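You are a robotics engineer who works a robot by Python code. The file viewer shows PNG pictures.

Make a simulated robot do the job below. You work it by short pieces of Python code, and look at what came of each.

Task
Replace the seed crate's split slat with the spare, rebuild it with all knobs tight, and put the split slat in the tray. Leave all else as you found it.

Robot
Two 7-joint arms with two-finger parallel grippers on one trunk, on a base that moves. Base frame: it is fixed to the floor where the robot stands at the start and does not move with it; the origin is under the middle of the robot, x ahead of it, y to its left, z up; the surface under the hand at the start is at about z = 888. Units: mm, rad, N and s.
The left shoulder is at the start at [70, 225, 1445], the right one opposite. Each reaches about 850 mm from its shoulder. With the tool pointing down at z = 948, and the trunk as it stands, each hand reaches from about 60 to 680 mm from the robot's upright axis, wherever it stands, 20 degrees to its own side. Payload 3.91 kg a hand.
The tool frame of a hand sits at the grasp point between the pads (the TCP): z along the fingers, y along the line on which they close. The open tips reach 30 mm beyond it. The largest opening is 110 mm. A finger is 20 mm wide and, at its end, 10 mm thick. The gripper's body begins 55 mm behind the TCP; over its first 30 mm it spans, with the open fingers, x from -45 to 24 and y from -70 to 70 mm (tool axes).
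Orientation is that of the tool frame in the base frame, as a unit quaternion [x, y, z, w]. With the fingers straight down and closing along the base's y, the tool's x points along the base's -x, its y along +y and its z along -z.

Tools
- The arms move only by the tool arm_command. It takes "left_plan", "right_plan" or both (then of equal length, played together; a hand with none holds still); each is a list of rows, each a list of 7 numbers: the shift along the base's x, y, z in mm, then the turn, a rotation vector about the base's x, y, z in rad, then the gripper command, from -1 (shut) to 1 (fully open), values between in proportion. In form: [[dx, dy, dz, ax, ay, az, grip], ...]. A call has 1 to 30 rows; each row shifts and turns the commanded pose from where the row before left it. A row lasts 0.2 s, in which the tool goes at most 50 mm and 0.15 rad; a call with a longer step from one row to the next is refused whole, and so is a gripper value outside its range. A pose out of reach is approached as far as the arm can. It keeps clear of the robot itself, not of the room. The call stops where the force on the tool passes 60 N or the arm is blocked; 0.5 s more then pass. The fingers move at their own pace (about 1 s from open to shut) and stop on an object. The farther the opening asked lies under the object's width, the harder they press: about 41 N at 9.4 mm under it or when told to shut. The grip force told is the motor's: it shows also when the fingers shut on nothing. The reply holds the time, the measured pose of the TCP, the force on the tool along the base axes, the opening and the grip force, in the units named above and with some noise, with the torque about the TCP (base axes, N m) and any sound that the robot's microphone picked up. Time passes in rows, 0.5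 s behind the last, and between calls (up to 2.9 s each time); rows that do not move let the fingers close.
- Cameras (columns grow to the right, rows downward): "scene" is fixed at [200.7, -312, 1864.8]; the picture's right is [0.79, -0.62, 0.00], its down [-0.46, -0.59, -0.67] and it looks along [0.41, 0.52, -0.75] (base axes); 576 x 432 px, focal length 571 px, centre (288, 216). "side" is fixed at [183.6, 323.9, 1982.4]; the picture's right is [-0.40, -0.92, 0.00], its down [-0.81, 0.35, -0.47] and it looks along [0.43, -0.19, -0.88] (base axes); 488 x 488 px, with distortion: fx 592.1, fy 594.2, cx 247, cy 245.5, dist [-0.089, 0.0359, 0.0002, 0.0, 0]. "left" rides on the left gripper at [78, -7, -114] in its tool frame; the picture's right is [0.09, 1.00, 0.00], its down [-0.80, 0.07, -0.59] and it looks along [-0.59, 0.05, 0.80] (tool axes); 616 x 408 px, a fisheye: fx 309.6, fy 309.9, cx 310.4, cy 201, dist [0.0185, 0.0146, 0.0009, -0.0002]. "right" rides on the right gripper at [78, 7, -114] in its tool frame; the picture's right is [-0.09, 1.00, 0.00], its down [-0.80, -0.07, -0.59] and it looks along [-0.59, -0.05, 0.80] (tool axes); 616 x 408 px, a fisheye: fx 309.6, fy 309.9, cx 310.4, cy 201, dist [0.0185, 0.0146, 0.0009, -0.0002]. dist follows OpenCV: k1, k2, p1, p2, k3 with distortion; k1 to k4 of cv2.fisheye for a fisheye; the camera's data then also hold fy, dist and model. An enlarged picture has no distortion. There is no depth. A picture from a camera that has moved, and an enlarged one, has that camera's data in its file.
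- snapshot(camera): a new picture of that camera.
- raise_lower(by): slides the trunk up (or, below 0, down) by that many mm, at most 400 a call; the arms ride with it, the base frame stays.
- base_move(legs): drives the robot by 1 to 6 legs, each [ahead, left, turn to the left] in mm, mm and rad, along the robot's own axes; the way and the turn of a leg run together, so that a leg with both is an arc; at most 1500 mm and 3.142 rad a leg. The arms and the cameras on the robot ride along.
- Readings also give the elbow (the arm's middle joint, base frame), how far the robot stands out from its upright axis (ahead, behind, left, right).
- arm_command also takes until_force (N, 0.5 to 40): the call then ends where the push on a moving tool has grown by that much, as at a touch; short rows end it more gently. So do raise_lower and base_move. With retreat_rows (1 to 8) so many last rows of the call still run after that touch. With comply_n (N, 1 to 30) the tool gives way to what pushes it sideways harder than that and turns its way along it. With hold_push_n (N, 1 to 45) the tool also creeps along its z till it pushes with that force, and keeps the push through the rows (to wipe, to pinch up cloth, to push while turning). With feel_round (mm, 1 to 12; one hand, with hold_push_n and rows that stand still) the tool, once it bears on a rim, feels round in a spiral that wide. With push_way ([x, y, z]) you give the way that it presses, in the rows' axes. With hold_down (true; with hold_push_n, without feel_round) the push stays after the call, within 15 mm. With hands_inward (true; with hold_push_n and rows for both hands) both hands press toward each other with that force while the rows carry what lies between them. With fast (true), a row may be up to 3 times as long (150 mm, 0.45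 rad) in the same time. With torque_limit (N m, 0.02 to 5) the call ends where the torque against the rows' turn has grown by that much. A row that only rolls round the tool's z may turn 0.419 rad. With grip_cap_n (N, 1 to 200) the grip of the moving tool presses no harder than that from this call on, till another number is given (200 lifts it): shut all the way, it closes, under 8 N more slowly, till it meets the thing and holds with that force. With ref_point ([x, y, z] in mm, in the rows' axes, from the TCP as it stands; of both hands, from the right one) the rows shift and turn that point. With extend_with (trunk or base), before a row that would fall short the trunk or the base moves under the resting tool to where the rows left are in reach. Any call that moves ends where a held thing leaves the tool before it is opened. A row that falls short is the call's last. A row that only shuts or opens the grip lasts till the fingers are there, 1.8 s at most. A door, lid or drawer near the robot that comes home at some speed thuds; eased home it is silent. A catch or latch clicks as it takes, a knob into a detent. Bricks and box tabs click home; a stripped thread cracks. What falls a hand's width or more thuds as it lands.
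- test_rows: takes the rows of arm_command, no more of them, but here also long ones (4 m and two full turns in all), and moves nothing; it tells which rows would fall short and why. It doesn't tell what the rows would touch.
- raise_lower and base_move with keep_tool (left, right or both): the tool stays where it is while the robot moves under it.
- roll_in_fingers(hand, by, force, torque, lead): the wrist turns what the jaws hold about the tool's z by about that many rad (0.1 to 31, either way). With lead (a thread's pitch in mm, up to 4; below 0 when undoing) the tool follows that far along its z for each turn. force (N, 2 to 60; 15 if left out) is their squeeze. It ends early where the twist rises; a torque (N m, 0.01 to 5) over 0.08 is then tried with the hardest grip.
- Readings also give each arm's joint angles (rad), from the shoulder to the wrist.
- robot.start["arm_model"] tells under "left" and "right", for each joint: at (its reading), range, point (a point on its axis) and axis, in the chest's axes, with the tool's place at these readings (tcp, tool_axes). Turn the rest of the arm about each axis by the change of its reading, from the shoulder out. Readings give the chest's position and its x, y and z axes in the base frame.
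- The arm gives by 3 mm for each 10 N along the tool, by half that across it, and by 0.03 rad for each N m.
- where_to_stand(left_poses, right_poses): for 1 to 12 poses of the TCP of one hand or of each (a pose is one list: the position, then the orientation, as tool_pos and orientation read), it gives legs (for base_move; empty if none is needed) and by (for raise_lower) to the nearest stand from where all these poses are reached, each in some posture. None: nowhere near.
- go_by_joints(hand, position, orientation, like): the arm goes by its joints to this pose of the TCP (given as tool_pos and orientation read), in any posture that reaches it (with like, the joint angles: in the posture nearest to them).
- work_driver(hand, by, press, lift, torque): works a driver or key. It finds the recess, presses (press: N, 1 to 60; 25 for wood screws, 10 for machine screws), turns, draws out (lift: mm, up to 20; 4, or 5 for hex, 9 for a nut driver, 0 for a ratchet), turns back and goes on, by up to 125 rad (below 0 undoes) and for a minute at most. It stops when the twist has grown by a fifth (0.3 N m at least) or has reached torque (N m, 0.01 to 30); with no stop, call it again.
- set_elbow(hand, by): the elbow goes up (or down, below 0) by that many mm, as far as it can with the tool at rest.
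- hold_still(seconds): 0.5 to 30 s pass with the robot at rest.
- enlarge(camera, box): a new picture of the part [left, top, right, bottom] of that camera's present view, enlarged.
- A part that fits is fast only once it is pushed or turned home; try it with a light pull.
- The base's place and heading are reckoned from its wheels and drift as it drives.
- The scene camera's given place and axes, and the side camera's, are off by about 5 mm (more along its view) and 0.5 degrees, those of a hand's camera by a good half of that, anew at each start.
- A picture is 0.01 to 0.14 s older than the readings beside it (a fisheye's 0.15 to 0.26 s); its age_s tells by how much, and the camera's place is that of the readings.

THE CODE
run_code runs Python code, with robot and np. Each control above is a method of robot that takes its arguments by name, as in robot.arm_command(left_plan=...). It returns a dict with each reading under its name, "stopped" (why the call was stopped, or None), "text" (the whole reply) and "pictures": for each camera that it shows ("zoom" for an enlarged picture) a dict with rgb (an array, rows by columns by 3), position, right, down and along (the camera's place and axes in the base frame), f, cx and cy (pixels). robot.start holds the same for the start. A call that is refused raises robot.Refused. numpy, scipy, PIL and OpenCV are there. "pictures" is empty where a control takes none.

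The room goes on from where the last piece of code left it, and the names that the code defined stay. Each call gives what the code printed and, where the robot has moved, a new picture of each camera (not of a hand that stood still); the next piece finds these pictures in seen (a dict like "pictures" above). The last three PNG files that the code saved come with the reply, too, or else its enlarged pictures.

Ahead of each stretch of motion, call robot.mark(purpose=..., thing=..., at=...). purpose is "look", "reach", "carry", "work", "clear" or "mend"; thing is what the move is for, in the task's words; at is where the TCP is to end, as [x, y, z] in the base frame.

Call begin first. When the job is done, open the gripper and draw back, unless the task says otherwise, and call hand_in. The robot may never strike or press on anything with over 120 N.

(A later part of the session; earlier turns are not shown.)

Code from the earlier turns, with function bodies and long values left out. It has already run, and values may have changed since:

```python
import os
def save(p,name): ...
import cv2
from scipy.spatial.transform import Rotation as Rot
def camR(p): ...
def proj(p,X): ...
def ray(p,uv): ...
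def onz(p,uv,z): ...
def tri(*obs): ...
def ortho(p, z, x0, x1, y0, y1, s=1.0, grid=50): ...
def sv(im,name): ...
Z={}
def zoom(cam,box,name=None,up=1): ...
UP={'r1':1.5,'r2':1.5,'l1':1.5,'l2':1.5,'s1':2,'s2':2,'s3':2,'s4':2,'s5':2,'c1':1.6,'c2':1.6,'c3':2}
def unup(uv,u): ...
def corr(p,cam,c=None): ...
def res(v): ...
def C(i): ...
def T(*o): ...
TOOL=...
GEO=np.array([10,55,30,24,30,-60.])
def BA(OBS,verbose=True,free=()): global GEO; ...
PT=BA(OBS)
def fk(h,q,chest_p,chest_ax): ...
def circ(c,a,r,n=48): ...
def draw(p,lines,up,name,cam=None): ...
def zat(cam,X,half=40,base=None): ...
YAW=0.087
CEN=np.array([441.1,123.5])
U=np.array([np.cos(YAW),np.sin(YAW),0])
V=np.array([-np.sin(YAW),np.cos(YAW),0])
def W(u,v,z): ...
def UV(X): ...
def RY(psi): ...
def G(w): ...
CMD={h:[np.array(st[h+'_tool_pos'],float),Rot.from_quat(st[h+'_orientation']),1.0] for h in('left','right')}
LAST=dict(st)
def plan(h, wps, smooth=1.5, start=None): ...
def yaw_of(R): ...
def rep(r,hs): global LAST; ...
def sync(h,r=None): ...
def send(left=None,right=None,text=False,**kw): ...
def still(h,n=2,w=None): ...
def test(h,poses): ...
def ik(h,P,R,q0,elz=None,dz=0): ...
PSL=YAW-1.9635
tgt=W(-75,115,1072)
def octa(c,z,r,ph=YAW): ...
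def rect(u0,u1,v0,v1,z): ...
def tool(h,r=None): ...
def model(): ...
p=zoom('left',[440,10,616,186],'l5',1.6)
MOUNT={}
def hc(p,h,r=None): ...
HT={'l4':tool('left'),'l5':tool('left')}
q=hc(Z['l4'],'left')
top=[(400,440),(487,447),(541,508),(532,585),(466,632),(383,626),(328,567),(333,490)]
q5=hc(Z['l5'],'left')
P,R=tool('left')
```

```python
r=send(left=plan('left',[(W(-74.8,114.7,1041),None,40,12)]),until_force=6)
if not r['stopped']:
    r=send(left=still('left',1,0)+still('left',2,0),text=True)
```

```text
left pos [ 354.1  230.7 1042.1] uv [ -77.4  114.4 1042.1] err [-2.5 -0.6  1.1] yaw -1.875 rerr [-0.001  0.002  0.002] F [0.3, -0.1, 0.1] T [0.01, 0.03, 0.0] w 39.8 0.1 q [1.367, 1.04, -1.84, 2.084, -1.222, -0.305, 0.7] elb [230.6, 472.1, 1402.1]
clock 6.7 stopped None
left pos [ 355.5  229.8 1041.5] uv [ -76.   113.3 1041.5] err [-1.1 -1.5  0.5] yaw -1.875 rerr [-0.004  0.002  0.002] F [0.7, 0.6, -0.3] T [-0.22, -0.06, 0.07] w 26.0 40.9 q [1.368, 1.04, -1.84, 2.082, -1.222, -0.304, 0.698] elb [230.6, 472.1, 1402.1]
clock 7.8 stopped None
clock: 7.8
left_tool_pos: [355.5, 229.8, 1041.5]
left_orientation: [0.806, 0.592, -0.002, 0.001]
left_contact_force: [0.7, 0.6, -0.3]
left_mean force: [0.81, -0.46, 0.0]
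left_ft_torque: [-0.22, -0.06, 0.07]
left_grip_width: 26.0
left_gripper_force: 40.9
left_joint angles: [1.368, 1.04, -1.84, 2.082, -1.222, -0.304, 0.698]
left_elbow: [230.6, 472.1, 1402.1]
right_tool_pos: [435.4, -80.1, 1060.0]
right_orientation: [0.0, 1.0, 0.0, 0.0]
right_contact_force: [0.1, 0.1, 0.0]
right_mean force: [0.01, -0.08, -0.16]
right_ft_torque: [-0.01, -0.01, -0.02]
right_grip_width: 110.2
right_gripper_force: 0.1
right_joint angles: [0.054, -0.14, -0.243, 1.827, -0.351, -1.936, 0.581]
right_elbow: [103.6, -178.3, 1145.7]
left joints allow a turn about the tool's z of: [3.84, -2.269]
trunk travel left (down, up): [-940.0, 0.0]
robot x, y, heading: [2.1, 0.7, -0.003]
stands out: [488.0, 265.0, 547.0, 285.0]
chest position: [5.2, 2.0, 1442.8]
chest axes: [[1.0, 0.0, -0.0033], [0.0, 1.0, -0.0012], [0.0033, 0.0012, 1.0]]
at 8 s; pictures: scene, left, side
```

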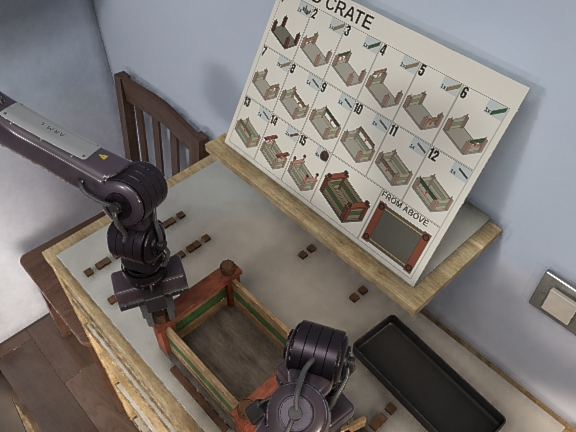

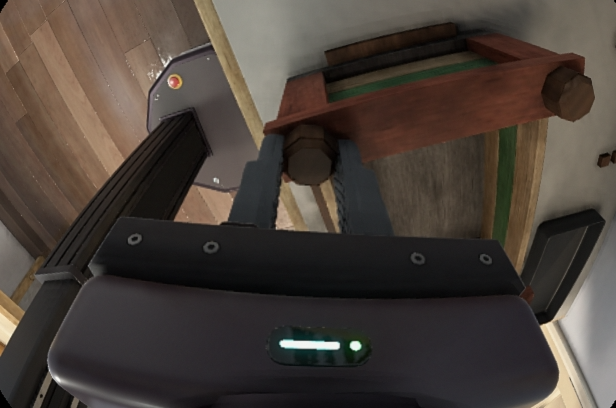

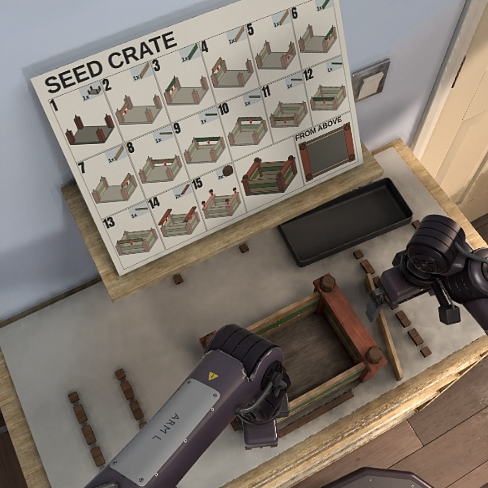

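```python
robot.mark(purpose='work',thing='near left knob',at=LAST['left_tool_pos'])
for d in(0.03,0.05,0.1,0.2):
    r=send(left=[[0,0,0,0,0,d/2,-1],[0,0,0,0,0,d/2,-1]])
    if r['stopped']: break
p=zoom('left',[250,90,370,210],'a',1.4)
```

```text
left pos [ 355.   229.7 1041.5] uv [ -76.5  113.3 1041.5] err [-1.6 -1.6  0.5] yaw -1.847 rerr [-0.004  0.002 -0.001] F [-0.1, 0.3, 0.5] T [-0.17, -0.24, -0.13] w 26.0 41.0 q [1.365, 1.04, -1.836, 2.084, -1.223, -0.304, 0.724] elb [234.9, 474.8, 1403.3]
clock 8.6 stopped None
left pos [ 355.   229.6 1041.5] uv [ -76.6  113.2 1041.5] err [-1.6 -1.7  0.5] yaw -1.799 rerr [-0.007  0.002 -0.002] F [-0.5, 1.0, -0.3] T [0.02, -0.21, -0.16] w 26.0 41.4 q [1.36, 1.04, -1.829, 2.084, -1.227, -0.305, 0.775] elb [234.9, 474.8, 1403.3]
clock 9.2 stopped None
left pos [ 355.3  229.6 1041.5] uv [ -76.3  113.2 1041.5] err [-1.3 -1.7  0.5] yaw -1.698 rerr [-0.004  0.002 -0.002] F [-0.9, 0.0, 0.6] T [0.05, -0.06, -0.09] w 26.0 42.0 q [1.351, 1.042, -1.819, 2.08, -1.23, -0.305, 0.871] elb [232.2, 473.0, 1402.0]
clock 9.9 stopped None
left pos [ 355.8  229.5 1041.6] uv [ -75.8  113.  1041.6] err [-0.8 -1.8  0.6] yaw -1.493 rerr [-0.006  0.003  0.004] F [1.2, 0.8, -0.3] T [-0.03, -0.01, -0.01] w 26.0 40.7 q [1.332, 1.045, -1.794, 2.082, -1.239, -0.312, 1.072] elb [231.2, 475.6, 1401.7]
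clock 10.6 stopped None
at 11 s; pictures: scene, left, side, a.png
```

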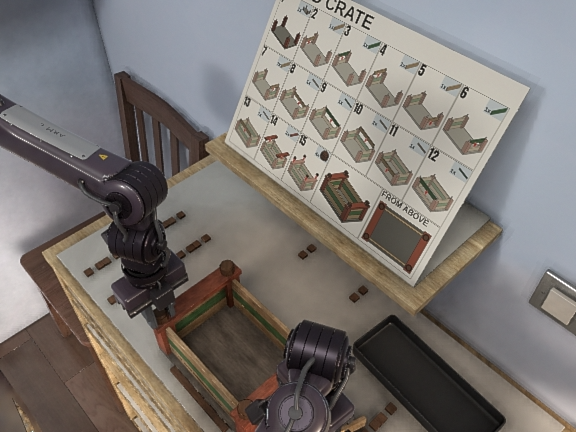

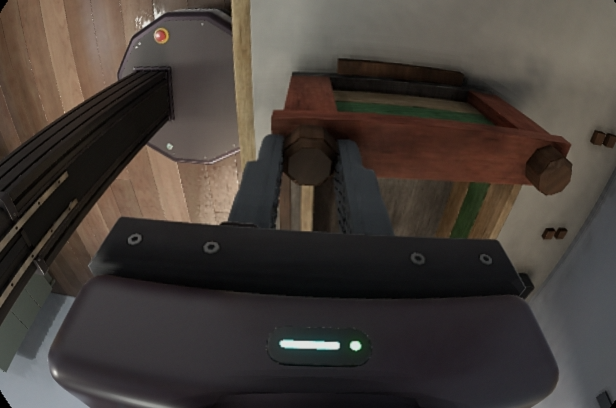

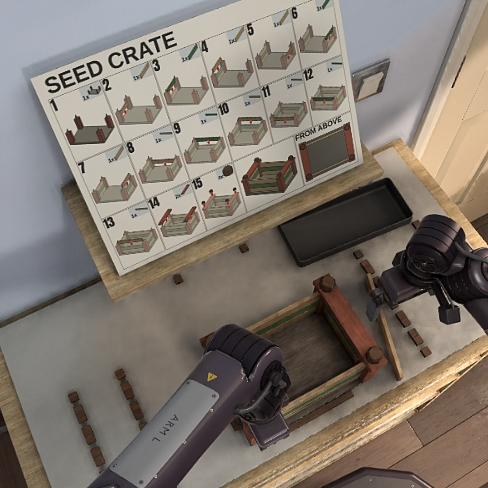

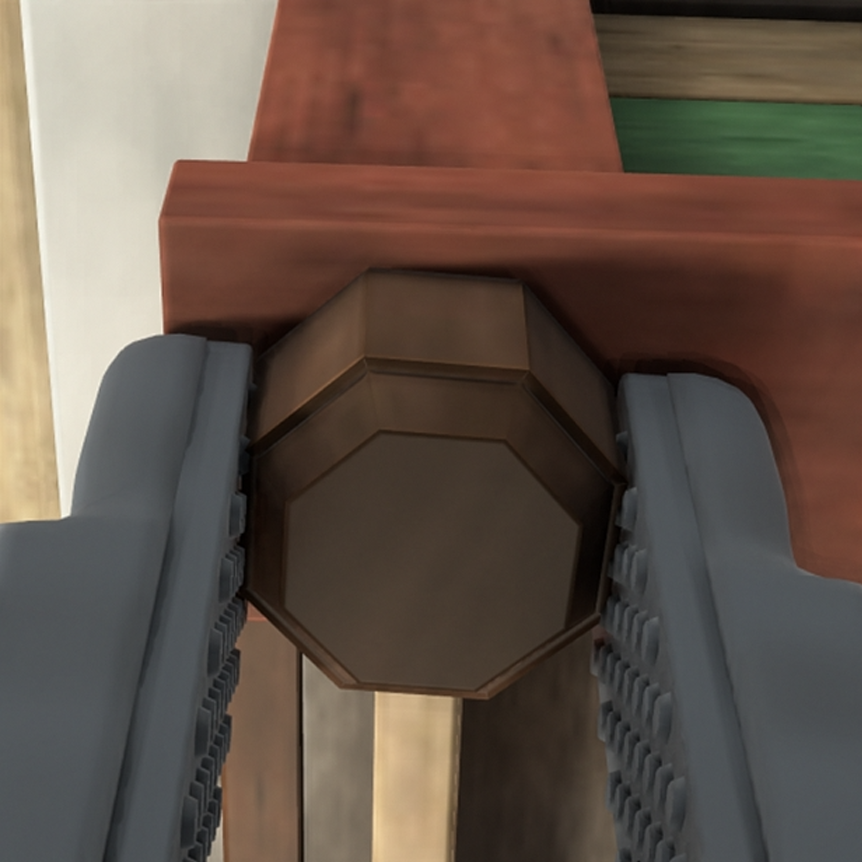

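```python
K0=hc(Z['a'],'left')
r=robot.roll_in_fingers(hand='left',by=-6.28,force=15,lead=-1.5);print(r['text']);rep(r,['left'])
p=zoom('left',[250,90,370,210],'a',1.4)
```

```text
clock: 41.5
left_tool_pos: [353.9, 232.0, 1043.6]
left_orientation: [0.678, 0.735, -0.003, 0.006]
left_contact_force: [-0.9, -0.5, -0.4]
left_mean force: [0.23, 0.31, -0.16]
left_ft_torque: [-0.01, 0.0, -0.04]
left_grip_width: 41.5
left_gripper_force: 0.0
left_joint angles: [0.979, 1.065, -1.377, 2.066, -1.391, -0.4, 1.014]
left_elbow: [206.0, 478.1, 1357.1]
right_tool_pos: [436.3, -79.7, 1059.7]
right_orientation: [0.0, 1.0, 0.0, 0.0]
right_contact_force: [0.3, 0.3, 0.0]
right_mean force: [0.02, -0.21, 0.12]
right_ft_torque: [0.02, -0.03, 0.02]
right_grip_width: 110.2
right_gripper_force: 0.1
right_joint angles: [0.054, -0.138, -0.243, 1.826, -0.351, -1.932, 0.581]
right_elbow: [107.5, -180.6, 1148.2]
trunk travel left (down, up): [-938.0, 2.0]
robot x, y, heading: [2.1, 0.7, -0.003]
stands out: [488.0, 265.0, 550.0, 285.0]
chest position: [4.1, 1.4, 1442.9]
chest axes: [[1.0, 0.0, -0.0031], [0.0, 1.0, -0.0013], [0.0031, 0.0013, 1.0]]
fingers rolled: -6.283
strokes: 4
left pos [ 353.9  232.  1043.6] uv [ -77.4  115.7 1043.6] err [-2.7  0.7  2.6] yaw -1.490 rerr [-0.013 -0.005  0.006] F [-0.9, -0.5, -0.4] T [-0.01, 0.0, -0.04] w 41.5 0.0 q [0.979, 1.065, -1.377, 2.066, -1.391, -0.4, 1.014] elb [206.0, 478.1, 1357.1]
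clock 41.5 stopped None
at 41 s; pictures: scene, left, side, a.png
```

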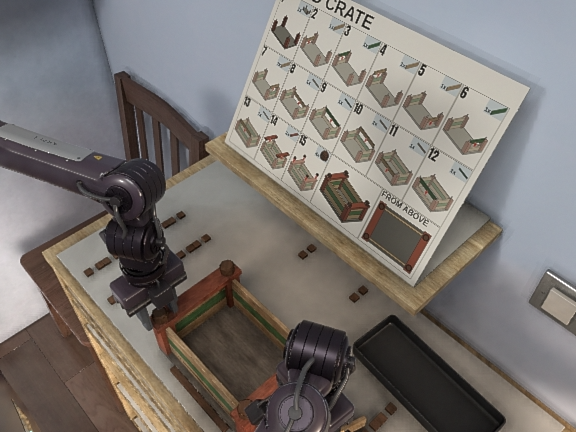

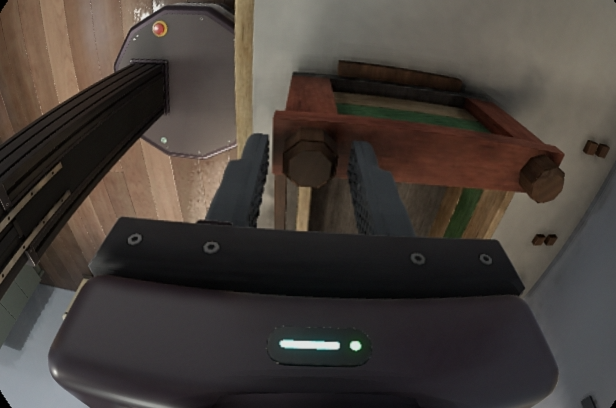

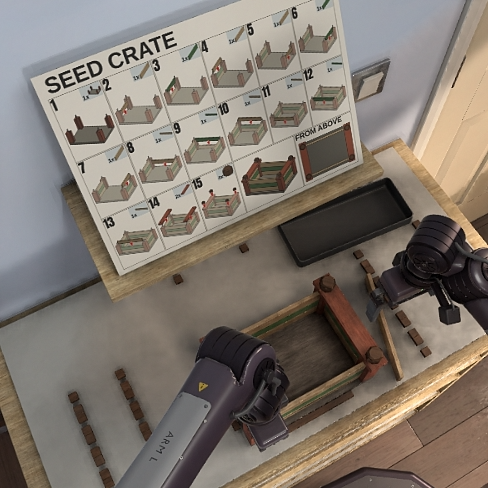

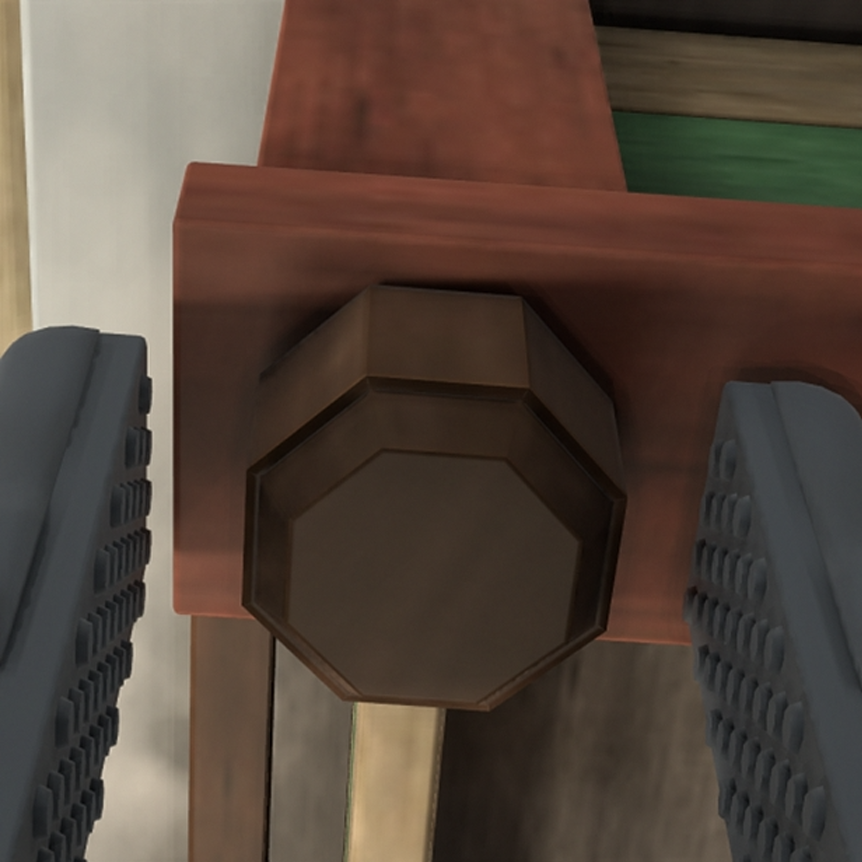

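```python
K1=hc(Z['a'],'left')
def kz(q,corners,top):
    c=np.mean([UV(onz(q,unup(t,1.4),1007)) for t in corners],0)
    out=[]
    for z in np.arange(1020,1035,0.1):
        k=np.mean([onz(q,unup(t,1.4),z) for t in top],0);k=k-np.r_[CEN,0]
        out.append((abs(k@V-c[1]),z,k@U-c[0]))
    return c,min(out)
print(kz(K0,[(160,217),(172,614)],[(378,432),(508,441),(581,523),(288,505)]))
print(kz(K1,[(173,223),(173,613)],[(382,450),(508,460),(581,540),(292,521)]))
print([UV(onz(K0,unup(t,1.4),1007)) for t in [(160,217),(860,237)]],[UV(onz(K1,unup(t,1.4),1007)) for t in [(173,223),(860,270),(173,613)]])
for q,t in((K0,[(365,358),(527,371)]),(K1,[(367,378),(528,389)])):
    print([UV(np.mean([onz(q,unup(x,1.4),z) for x in t],0)) for z in(1021,1022,1023,1024)])
```

```text
(array([ -96.  ,  113.15, 1007.  ]), (np.float64(4.535579993946897), np.float64(1020.0), np.float64(20.606857713328026)))
(array([ -97.1 ,  114.35, 1007.  ]), (np.float64(3.348539696791505), np.float64(1020.0), np.float64(20.525712354645236)))
[array([ -96.5,  129.9, 1007. ]), array([ -46.1,  132.4, 1007. ])] [array([ -97.2,  131.2, 1007. ]), array([ -46.6,  131.6, 1007. ]), array([ -97. ,   97.5, 1007. ])]
[array([ -75.6,  126.7, 1021. ]), array([ -75.7,  127.2, 1022. ]), array([ -75.7,  127.7, 1023. ]), array([ -75.7,  128.1, 1024. ])]
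[array([ -76.9,  126.9, 1021. ]), array([ -76.9,  127.4, 1022. ]), array([ -77. ,  127.9, 1023. ]), array([ -77. ,  128.4, 1024. ])]
at 41 s; pictures: none, as the robot has not moved
```

```python
print([UV(np.mean([onz(q0,unup(x,1.6),z) for x in [(389,389),(503,397)]],0)) for q0 in [hc(Z['l4'],'left',{'left_tool_pos':HT['l4'][0],'left_orientation':HT['l4'][1].as_quat()})] for z in(1018,1019,1020,1021,1022)])
print([np.linalg.norm(onz(K1,unup((248,473),1.4),z)-onz(K1,unup((627,497),1.4),z)).round(2) for z in(1020,1022,1024)])
```

```text
[array([ -69.8,  125.5, 1018. ]), array([ -69.7,  125.8, 1019. ]), array([ -69.6,  126.2, 1020. ]), array([ -69.5,  126.6, 1021. ]), array([ -69.4,  127. , 1022. ])]
[np.float64(27.42), np.float64(27.02), np.float64(26.61)]
at 41 s; pictures: none, as the robot has not moved
```

```python
import time; t0=time.time()
r=robot.roll_in_fingers(hand='left',by=-31,force=15,lead=-1.25);print(r['text']);rep(r,['left']);sync('left');print(time.time()-t0)
p=zoom('left',[250,90,370,210],'a',1.4)
```

```text
clock: 98.3
left_tool_pos: [356.1, 233.2, 1051.9]
left_orientation: [-0.045, 0.999, -0.003, 0.007]
left_contact_force: [-0.6, -1.9, -1.0]
left_ft_torque: [-0.03, -0.04, 0.01]
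left_grip_width: 26.1
left_gripper_force: 12.7
left_joint angles: [0.949, 1.066, -1.319, 2.08, -1.429, -0.408, 2.606]
left_elbow: [203.5, 481.1, 1353.8]
right_tool_pos: [436.2, -79.7, 1059.5]
right_orientation: [0.0, 1.0, 0.0, 0.0]
right_contact_force: [0.6, -0.2, -0.1]
right_ft_torque: [-0.04, -0.02, 0.02]
right_grip_width: 110.2
right_gripper_force: 0.1
right_joint angles: [0.054, -0.138, -0.243, 1.824, -0.351, -1.93, 0.581]
right_elbow: [105.6, -179.7, 1147.9]
trunk travel left (down, up): [-938.0, 2.0]
robot x, y, heading: [2.1, 0.7, -0.003]
stands out: [488.0, 265.0, 551.0, 285.0]
chest position: [3.9, 1.4, 1444.1]
chest axes: [[1.0, 0.0, -0.0031], [0.0, 1.0, -0.0011], [0.0031, 0.0011, 1.0]]
fingers rolled: -14.137
strokes: 6
stopped: it has come off its thread and is still held
left pos [ 356.1  233.2 1051.9] uv [ -75.1  116.7 1051.9] err [-0.5  1.9 10.9] yaw 0.090 rerr [-0.015 -0.007  1.586] F [-0.6, -1.9, -1.0] T [-0.03, -0.04, 0.01] w 26.1 12.7 q [0.949, 1.066, -1.319, 2.08, -1.429, -0.408, 2.606] elb [203.5, 481.1, 1353.8]
clock 98.3 stopped it has come off its thread and is still held
62.00053119659424
at 98 s; pictures: scene, left, side, a.png
```

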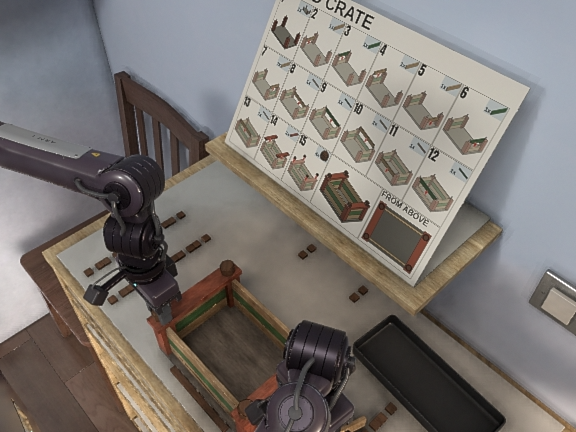

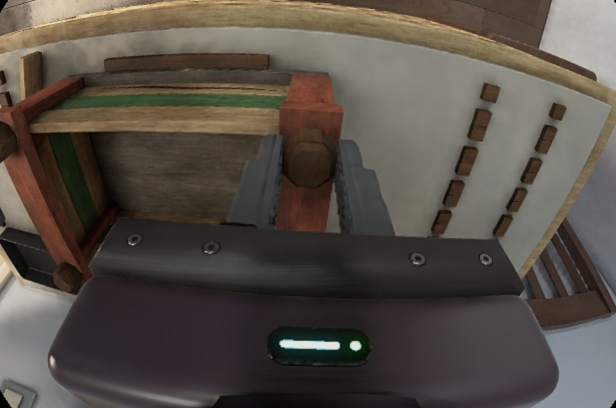

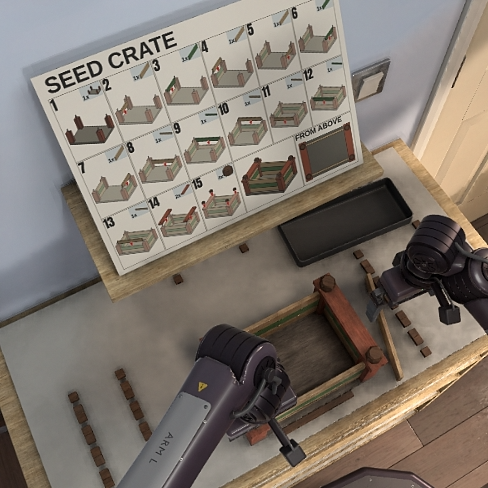

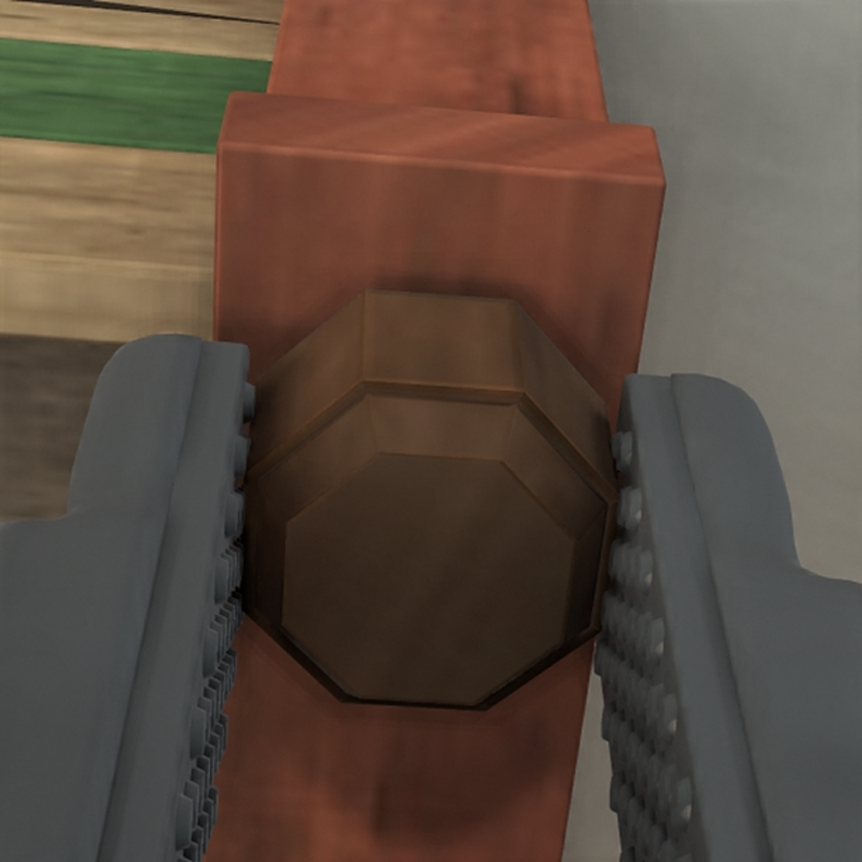

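```python
P,R=tool('left');cpos=P+R.apply([85,-7,-122])
pa=zat('scene',cpos,35);pb=zat('side',cpos,40)
sv(cv2.resize(pa['rgb'],None,fx=1.6,fy=1.6,interpolation=cv2.INTER_CUBIC),'a.png');sv(cv2.resize(pb['rgb'],None,fx=2,fy=2,interpolation=cv2.INTER_CUBIC),'b.png')
```

```text
at 98 s; pictures: a.png, b.png
```

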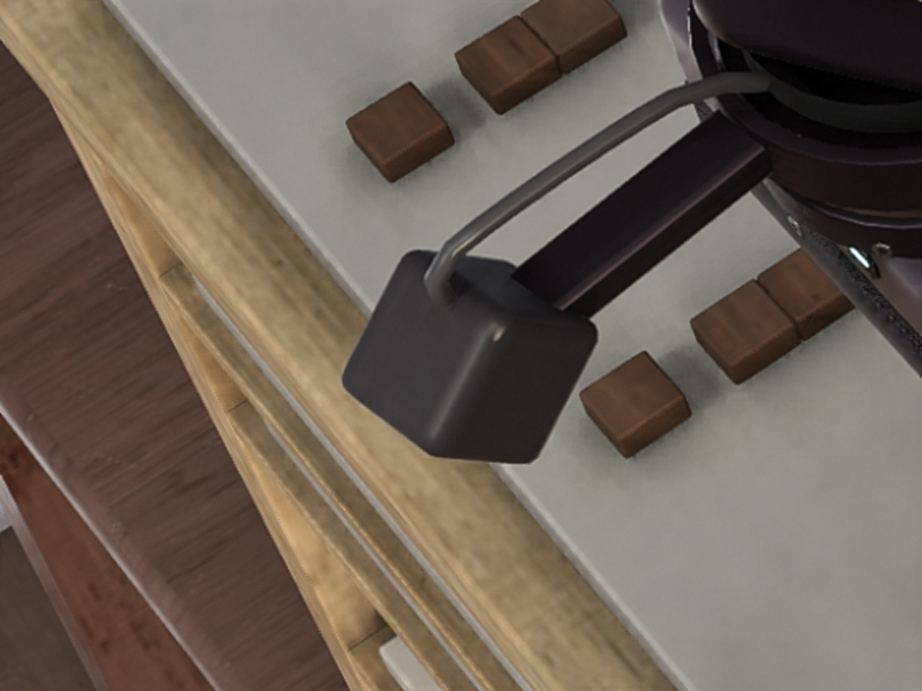

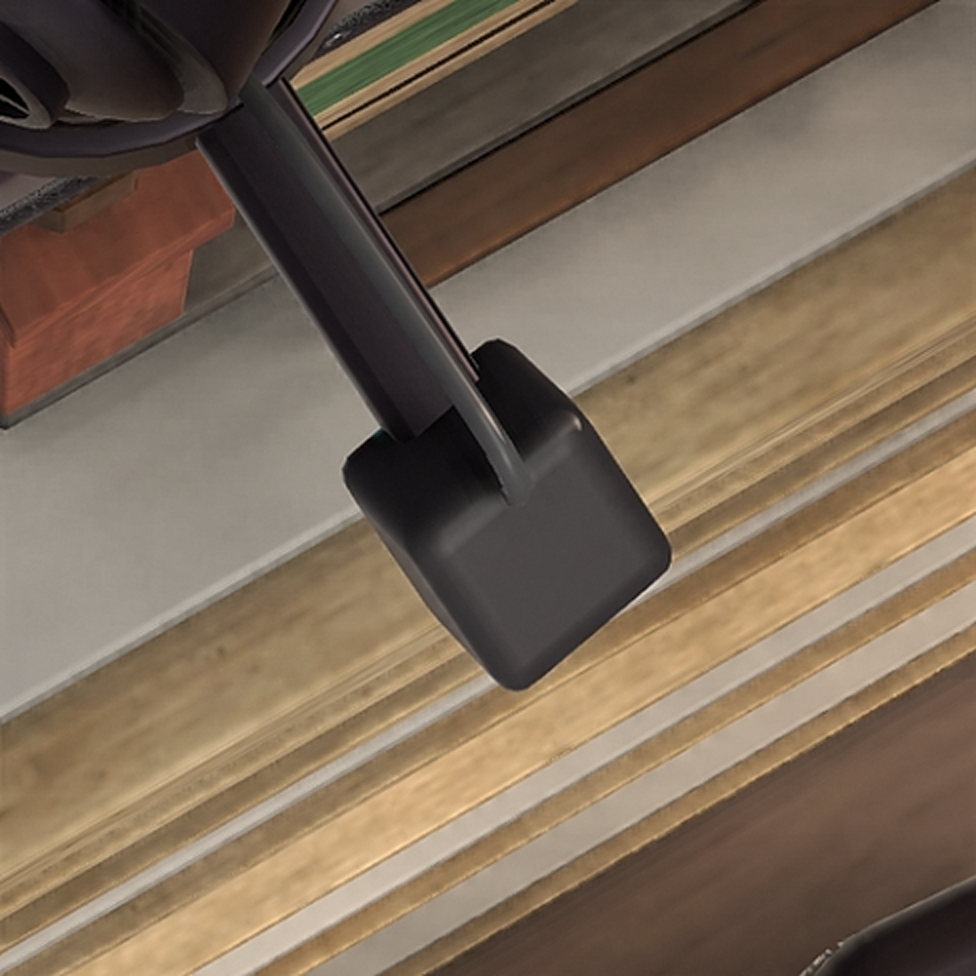

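```python
for a,b in(((497,333),(577,422)),((432,452),(670,560)),((412,253),(447,548))):
    X,e=tri((pa,unup(a,1.6)),(pb,unup(b,2)));print(R.inv().apply(X-P).round(1),e)
CMD['left'][2]=-1
OFFPOSE={'LN':tool('left')}
KSPOT={'LN':W(-10,330,931),'LF':W(60,330,931)}
PB=YAW-np.pi/2
robot.mark(purpose='carry',thing='near left knob',at=KSPOT['LN'].tolist())
p0=CMD['left'][0]
r=send(left=plan('left',[(p0+[0,0,26],None,0,18),(W(-50,200,1072),-0.5,0,40),(W(-10,330,985),PB,0,40),(W(-10,330,941),PB,0,25)]))
r=send(left=[[0,0,-2,0,0,0,-1]]*9,until_force=3)
```

```text
[  82.5  -18.9 -135.3] [0.2, 0.2]
[  98.5  -22.  -124.3] [0.1, 0.1]
[  85.9    0.1 -138. ] [1.1, 1.1]
left pos [400.9 452.5 941.4] uv [-11.5 331.2 941.4] err [-1.6  1.1  0.4] yaw -1.477 rerr [0.001 0.001 0.006] F [-0.8, -0.6, -0.5] T [0.03, -0.03, 0.02] w 25.9 39.3 q [1.025, 1.225, -1.665, 1.447, -0.941, -0.108, 0.29] elb [171.0, 500.0, 1376.9]
clock 101.9 stopped None
left pos [402.4 451.2 933. ] uv [-10.1 329.8 933. ] err [-0.1 -0.2 10. ] yaw -1.485 rerr [ 0.001  0.001 -0.001] F [0.4, -0.4, -0.1] T [-0.02, 0.04, 0.03] w 25.9 39.2 q [1.009, 1.203, -1.669, 1.417, -0.922, -0.103, 0.276] elb [175.7, 501.1, 1372.9]
clock 103.6 stopped stopped in row 6 (left hand): the force on the tool changed by as much as was asked; the commanded pose now lies on the row's line, as far along as the tool got
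clock: 103.6
left_tool_pos: [402.4, 451.2, 933.0]
left_orientation: [0.676, 0.737, 0.0, -0.001]
left_contact_force: [0.4, -0.4, -0.1]
left_ft_torque: [-0.02, 0.04, 0.03]
left_grip_width: 25.9
left_gripper_force: 39.2
left_joint angles: [1.009, 1.203, -1.669, 1.417, -0.922, -0.103, 0.276]
left_elbow: [175.7, 501.1, 1372.9]
right_tool_pos: [436.5, -79.6, 1059.5]
right_orientation: [0.0, 1.0, 0.0, 0.0]
right_contact_force: [-0.4, -0.2, 0.2]
right_ft_torque: [-0.03, -0.03, 0.01]
right_grip_width: 110.2
right_gripper_force: 0.0
right_joint angles: [0.054, -0.14, -0.241, 1.827, -0.351, -1.934, 0.578]
right_elbow: [105.8, -180.4, 1147.2]
left joints allow a turn about the tool's z of: [3.491, -2.793]
trunk travel left (down, up): [-937.0, 3.0]
robot x, y, heading: [2.1, 0.7, -0.003]
stands out: [488.0, 265.0, 562.0, 284.0]
chest position: [5.3, 3.5, 1443.4]
chest axes: [[1.0, 0.0, -0.0031], [0.0, 1.0, -0.0019], [0.0031, 0.0019, 1.0]]
stopped in row 6 (left hand): the force on the tool changed by as much as was asked; the commanded pose now lies on the row's line, as far along as the tool got
at 104 s; pictures: scene, left, side
```

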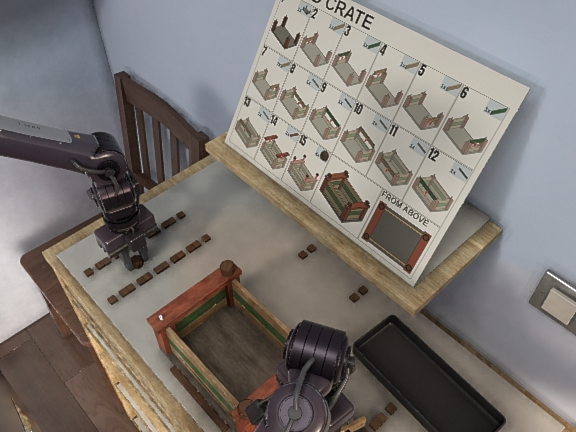

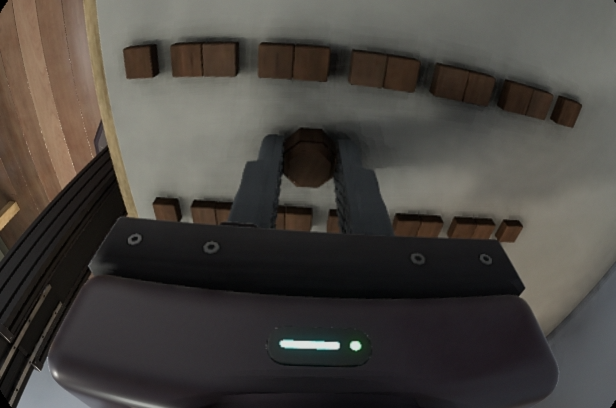

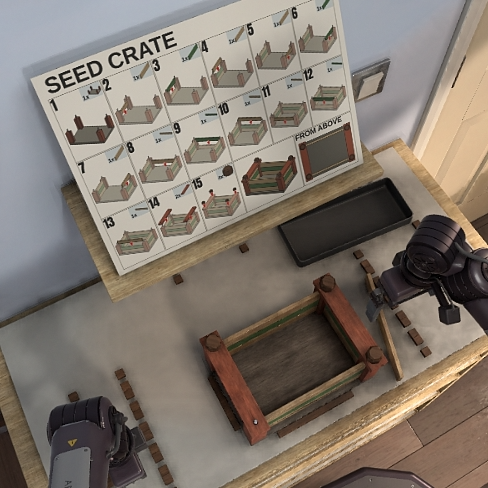

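```python
KSPOT['LN']=np.array(LAST['left_tool_pos'])
robot.mark(purpose='clear',thing='near left knob',at=(KSPOT['LN']+[0,0,30]).tolist())
r=send(left=still('left',1,42))
robot.mark(purpose='reach',thing='far left knob',at=W(75,115,1041).tolist())
p0=CMD['left'][0]
r=send(left=plan('left',[(p0+[0,0,45],None,42,25),(W(30,235,1064),-1.65,42,42),(W(75,115,1064),PSL,42,35),(W(75,115,1041),PSL,42,10)])+still('left',1))
p=hc(zoom('left',[240,70,380,210]),'left');draw(p,model(),1.4,'a.png');
```

```text
left pos [402.5 450.7 932.9] uv [-10.  329.3 932.9] err [ 0.1 -0.5 -0.1] yaw -1.485 rerr [-0.003 -0.     0.   ] F [0.4, -0.8, 0.0] T [-0.05, -0.03, 0.01] w 41.7 0.1 q [1.009, 1.203, -1.669, 1.417, -0.922, -0.103, 0.276] elb [175.7, 501.1, 1372.9]
clock 104.4 stopped None
left pos [ 506.5  244.8 1041.3] uv [  75.7  115.2 1041.3] err [0.7 0.2 0.3] yaw -1.870 rerr [-0.002 -0.001  0.006] F [0.3, 0.9, -0.6] T [0.0, 0.04, -0.01] w 41.7 0.0 q [1.363, 0.773, -1.709, 1.485, -1.272, -0.126, 0.403] elb [293.7, 419.8, 1394.3]
clock 107.4 stopped None
at 107 s; pictures: scene, left, side, a.png
```

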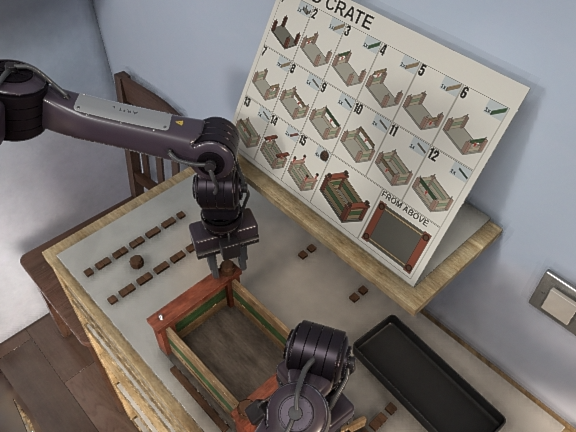

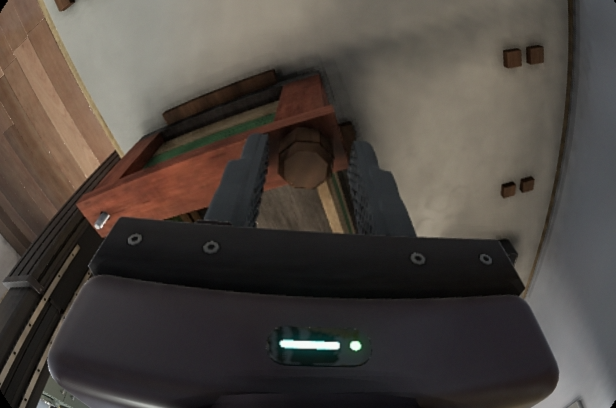

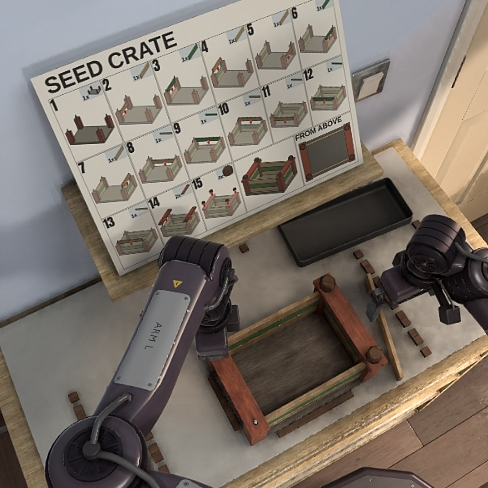

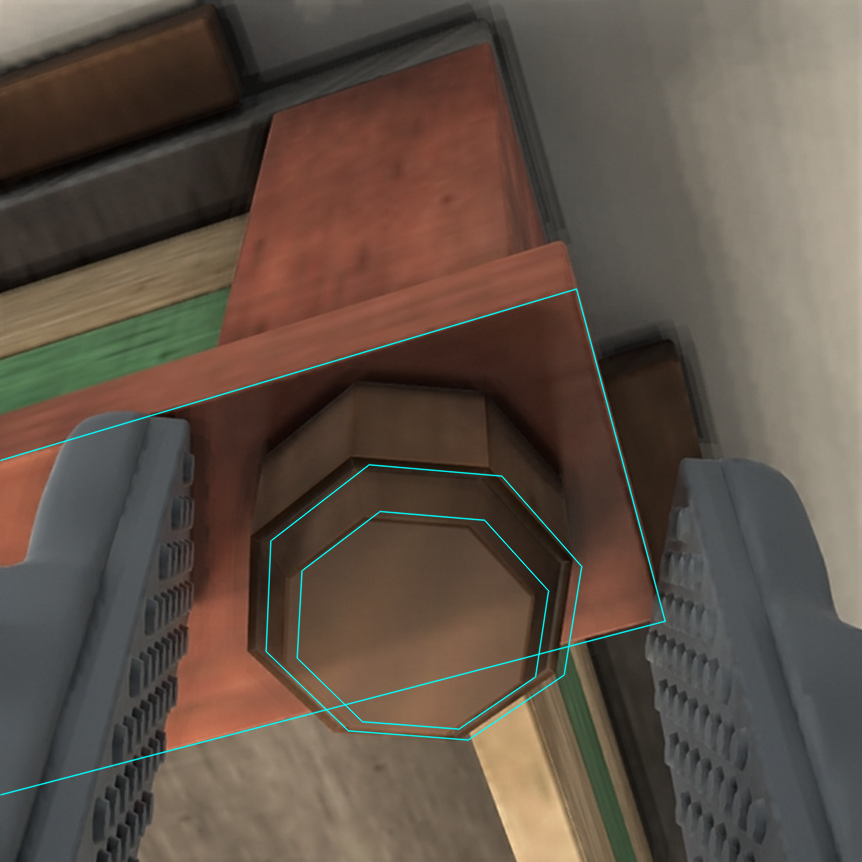

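```python
def rollrows(h,ang,g,n=None):
    # ang about base +z (approx), along the commanded tool axis
    ax=-CMD[h][1].apply([0,0,1]);n=n or int(np.ceil(abs(ang)/0.40))+1
    w=np.ones(n);w[0]=w[-1]=0.5;w=w/w.sum()*ang
    return [[0,0,0,*[float(x) for x in ax*a],g] for a in w]
def brief(r,h):
    print(' yaw %.2f'%yaw_of(Rot.from_quat(r[h+'_orientation'])),UV(r[h+'_tool_pos']),'F',r[h+'_contact_force'],'T',r[h+'_ft_torque'],'w',r[h+'_grip_width'],'t',r['clock'],r['stopped'])
import io,contextlib
def qsend(h,rows,**kw):
    with contextlib.redirect_stdout(io.StringIO()): r=send(**{h:rows},**kw)
    brief(r,h);return r
robot.mark(purpose='work',thing='far left knob',at=W(74,115,1044).tolist())
d=-1.3*U
r=qsend('left',[[d[0],d[1],0,0,0,0,G(38)],[0,0,0,0,0,0,-1]]+rollrows('left',2.356,-1))
p=zoom('left',[250,90,370,210],'a',1.4)
```

```text
yaw 0.48 [  74.   117.6 1042.1] F [5.2, 3.4, 2.3] T [0.03, 0.0, 0.0] w 25.7 t 109.8 None
at 110 s; pictures: scene, left, side, a.png
```

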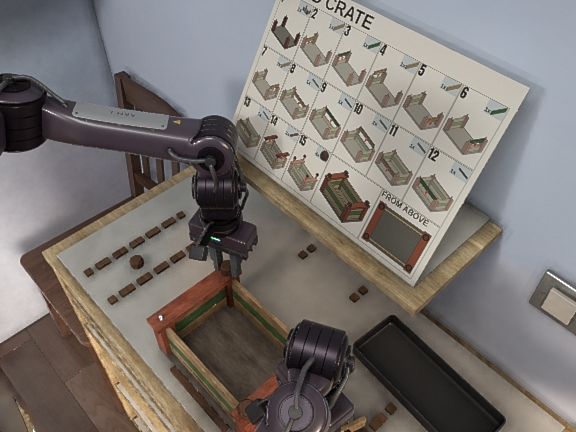

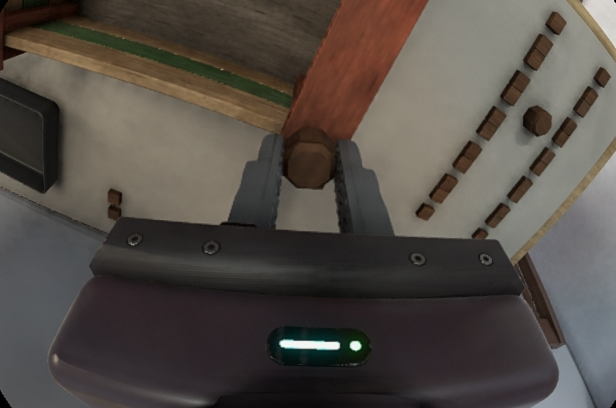

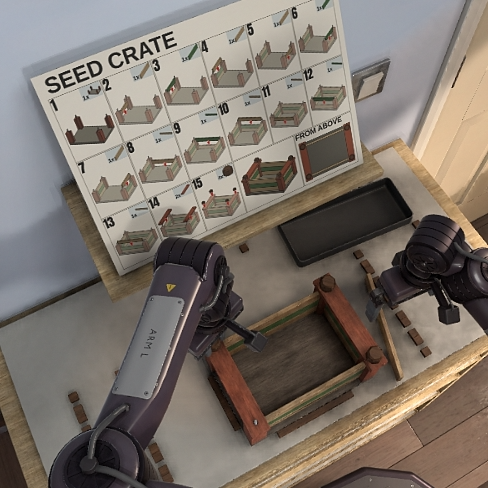

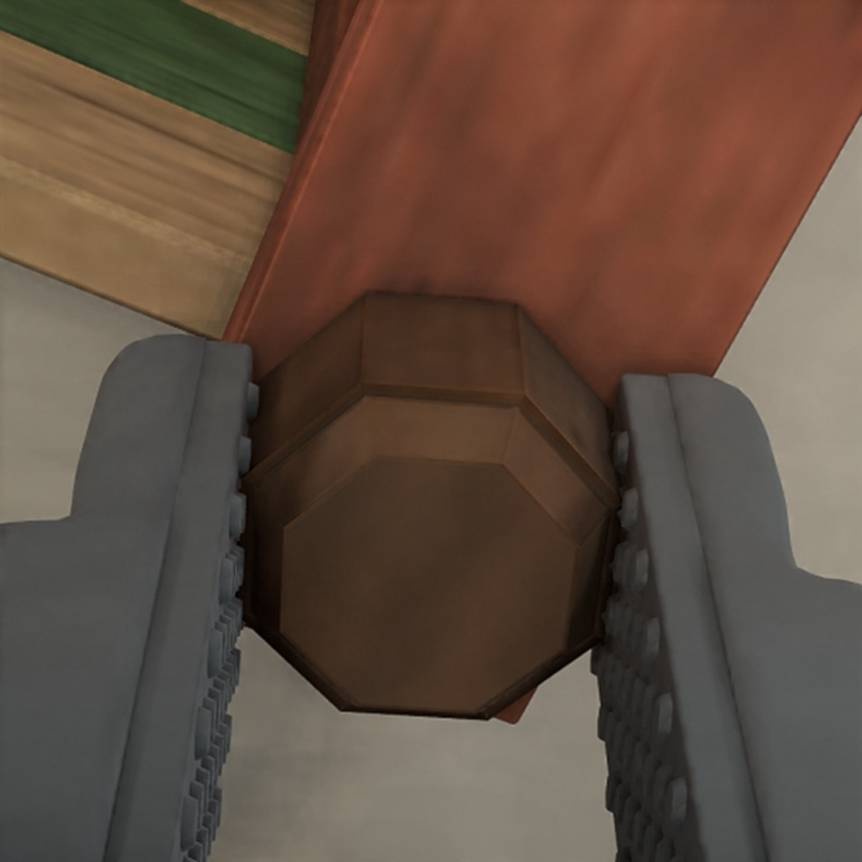

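```python
def cycle(h,ang,dz,shift=(0,0,0),w=38,**kw):
    s=np.array(shift,float)+[0,0,dz]
    rows=[[0,0,0,0,0,0,G(w)]]+rollrows(h,-ang,G(w))+[[*s.tolist(),0,0,0,G(w)],[0,0,0,0,0,0,-1]]+rollrows(h,ang,-1)
    return qsend(h,rows,**kw)
r=cycle('left',2.356,0.47,1.2*V+0.2*U)
for i in range(5):
    if r['stopped'] or np.linalg.norm(r['left_contact_force'])>15: break
    r=cycle('left',2.356,0.47)
p=zoom('left',[250,90,370,210],'a',1.4)
```

```text
yaw 0.49 [  73.7  119.2 1041.2] F [4.3, 1.8, -0.1] T [-0.16, -0.19, -0.04] w 25.7 t 115.3 None
 yaw 0.48 [  73.6  117.2 1041.4] F [3.5, 0.4, -0.4] T [0.0, -0.02, -0.05] w 25.7 t 121.0 None
 yaw 0.48 [  74.1  118.2 1042.7] F [3.1, 0.0, 0.3] T [0.01, -0.07, -0.02] w 25.7 t 126.0 None
 yaw 0.49 [  75.6  117.1 1043.5] F [5.0, 3.1, -1.1] T [-0.04, -0.04, 0.0] w 25.7 t 131.0 None
 yaw 0.48 [  74.   116.3 1045.1] F [3.3, 0.9, 2.1] T [-0.01, 0.0, -0.04] w 25.7 t 136.5 None
 yaw 0.48 [  74.5  116.6 1045.3] F [3.8, 1.0, 0.4] T [-0.02, 0.02, -0.01] w 25.7 t 141.7 None
at 142 s; pictures: scene, side, a.png
```

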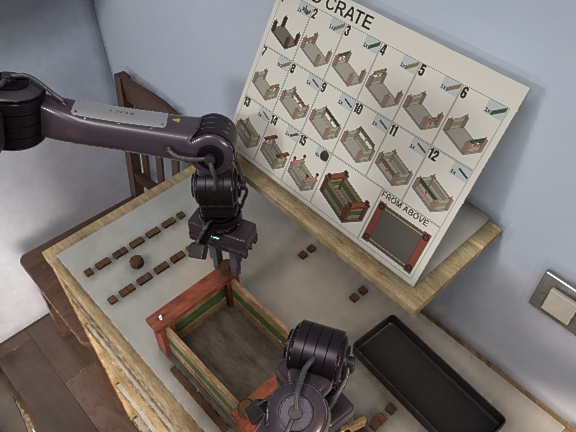

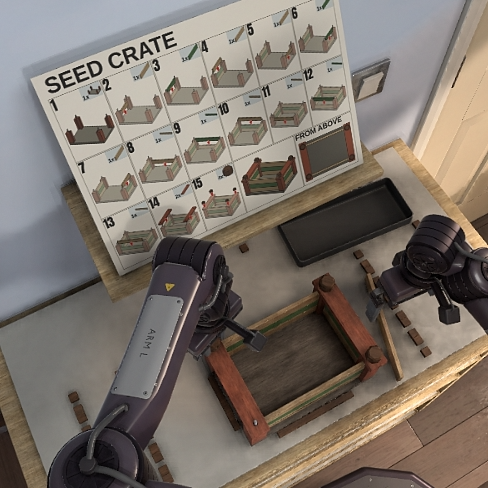

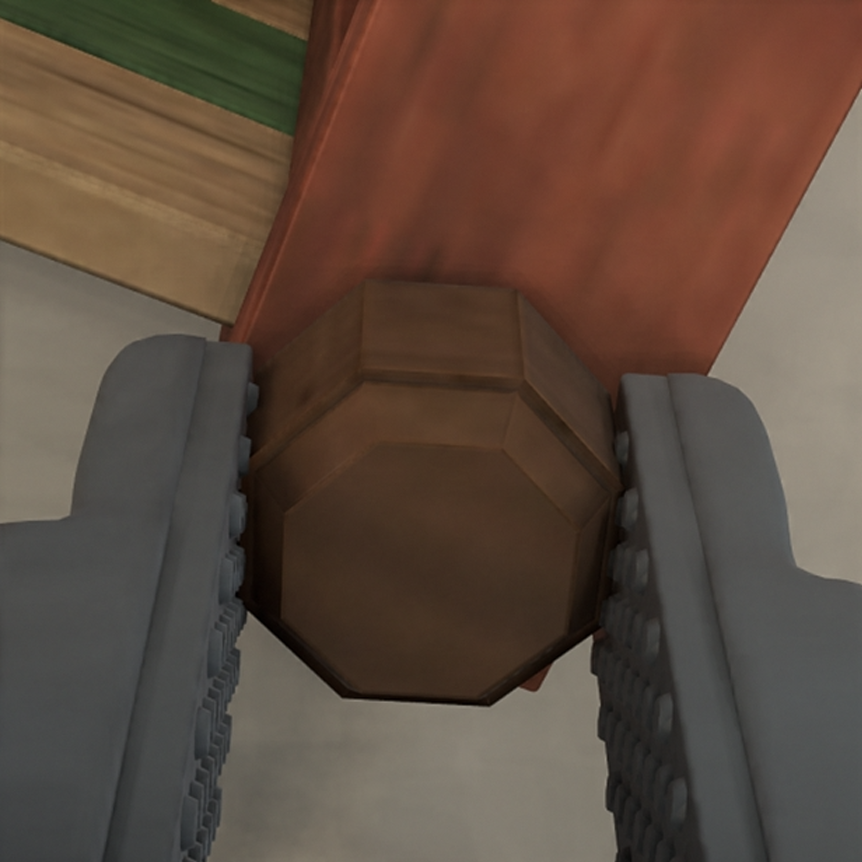

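```python
r=cycle('left',2.356,0.47,0.6*U)
zc=CMD['left'][0][2]
r=qsend('left',[[0,0,1.25,0,0,0,-1]]*4,until_force=4);print(zc,CMD['left'][0])
```

```text
yaw 0.48 [  74.4  118.4 1044.7] F [0.8, 2.4, 5.4] T [-0.02, 0.04, -0.04] w 25.7 t 146.6 None
 yaw 0.49 [  74.3  118.3 1044.7] F [1.8, 2.1, 0.0] T [0.01, -0.06, 0.01] w 25.7 t 148.0 stopped in row 4 (left hand): the force on the tool changed by as much as was asked; the commanded pose now lies on the row's line, as far along as the tool got
1044.2900000000002 [ 504.8  247.8 1044.7]
at 148 s; pictures: scene, side
```

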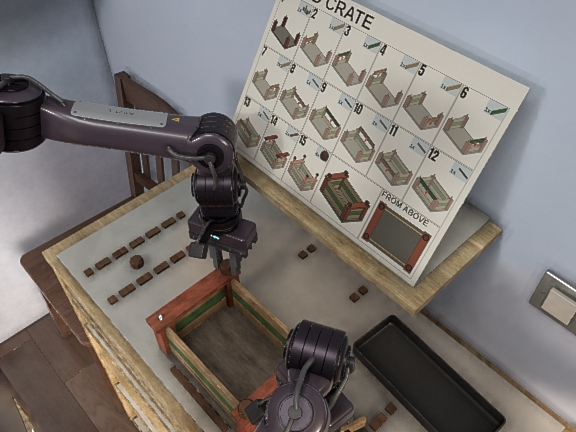

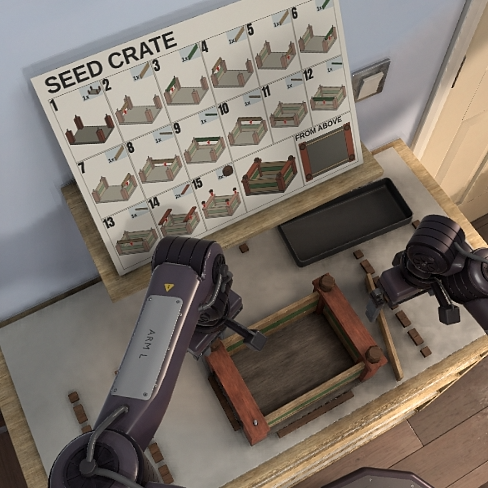

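```python
import re
def send(left=None,right=None,text=False,**kw):
    pl={h:[list(x) for x in p] for h,p in(('left',left),('right',right)) if p}
    n=max(len(p) for p in pl.values())
    for h,p in pl.items():
        while len(p)<n: p.append([0,0,0,0,0,0,p[-1][6]])
    r=robot.arm_command(**{h+'_plan':p for h,p in pl.items()},**kw)
    stp=r['stopped'];m=re.search(r'row (\d+)',stp or '')
    for h,p in pl.items():
        k=int(m.group(1)) if m else len(p)
        for i,row in enumerate(p[:k]):
            f=1.0
            if m and i==k-1:
                d=np.array(row[:3],float);a=np.array(row[3:6],float)
                if np.linalg.norm(d)>1e-6: f=(np.array(r[h+'_tool_pos'])-CMD[h][0])@d/(d@d)
                elif np.linalg.norm(a)>1e-6: f=(Rot.from_quat(r[h+'_orientation'])*CMD[h][1].inv()).as_rotvec()@a/(a@a)
            CMD[h][0]=CMD[h][0]+f*np.array(row[:3]);CMD[h][1]=Rot.from_rotvec(f*np.array(row[3:6]))*CMD[h][1]
        CMD[h][2]=p[k-1][6]
    rep(r,pl)
    if text or (stp and "row's line" not in stp): print(r['text'])
    if (stp and "row's line" not in stp) or 'hold_push_n' in kw or 'comply_n' in kw:
        for h in pl: sync(h,r)
    return r
CMD['left'][0]=W(74.5,116.2,1044.7)
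r=cycle('left',2.356,0.8)
r=qsend('left',[[0,0,2,0,0,0,-1]]*4,until_force=7);print(UV(CMD['left'][0]))
```

```text
yaw 0.49 [  73.8  118.2 1047.4] F [1.4, 0.7, 3.0] T [0.0, -0.05, 0.0] w 25.7 t 152.9 None
 yaw 0.48 [  74.5  117.  1055. ] F [-0.1, 0.0, -0.2] T [0.02, 0.0, -0.01] w 25.7 t 154.1 None
[  74.5  116.2 1053.5]
at 154 s; pictures: scene, left, side
```

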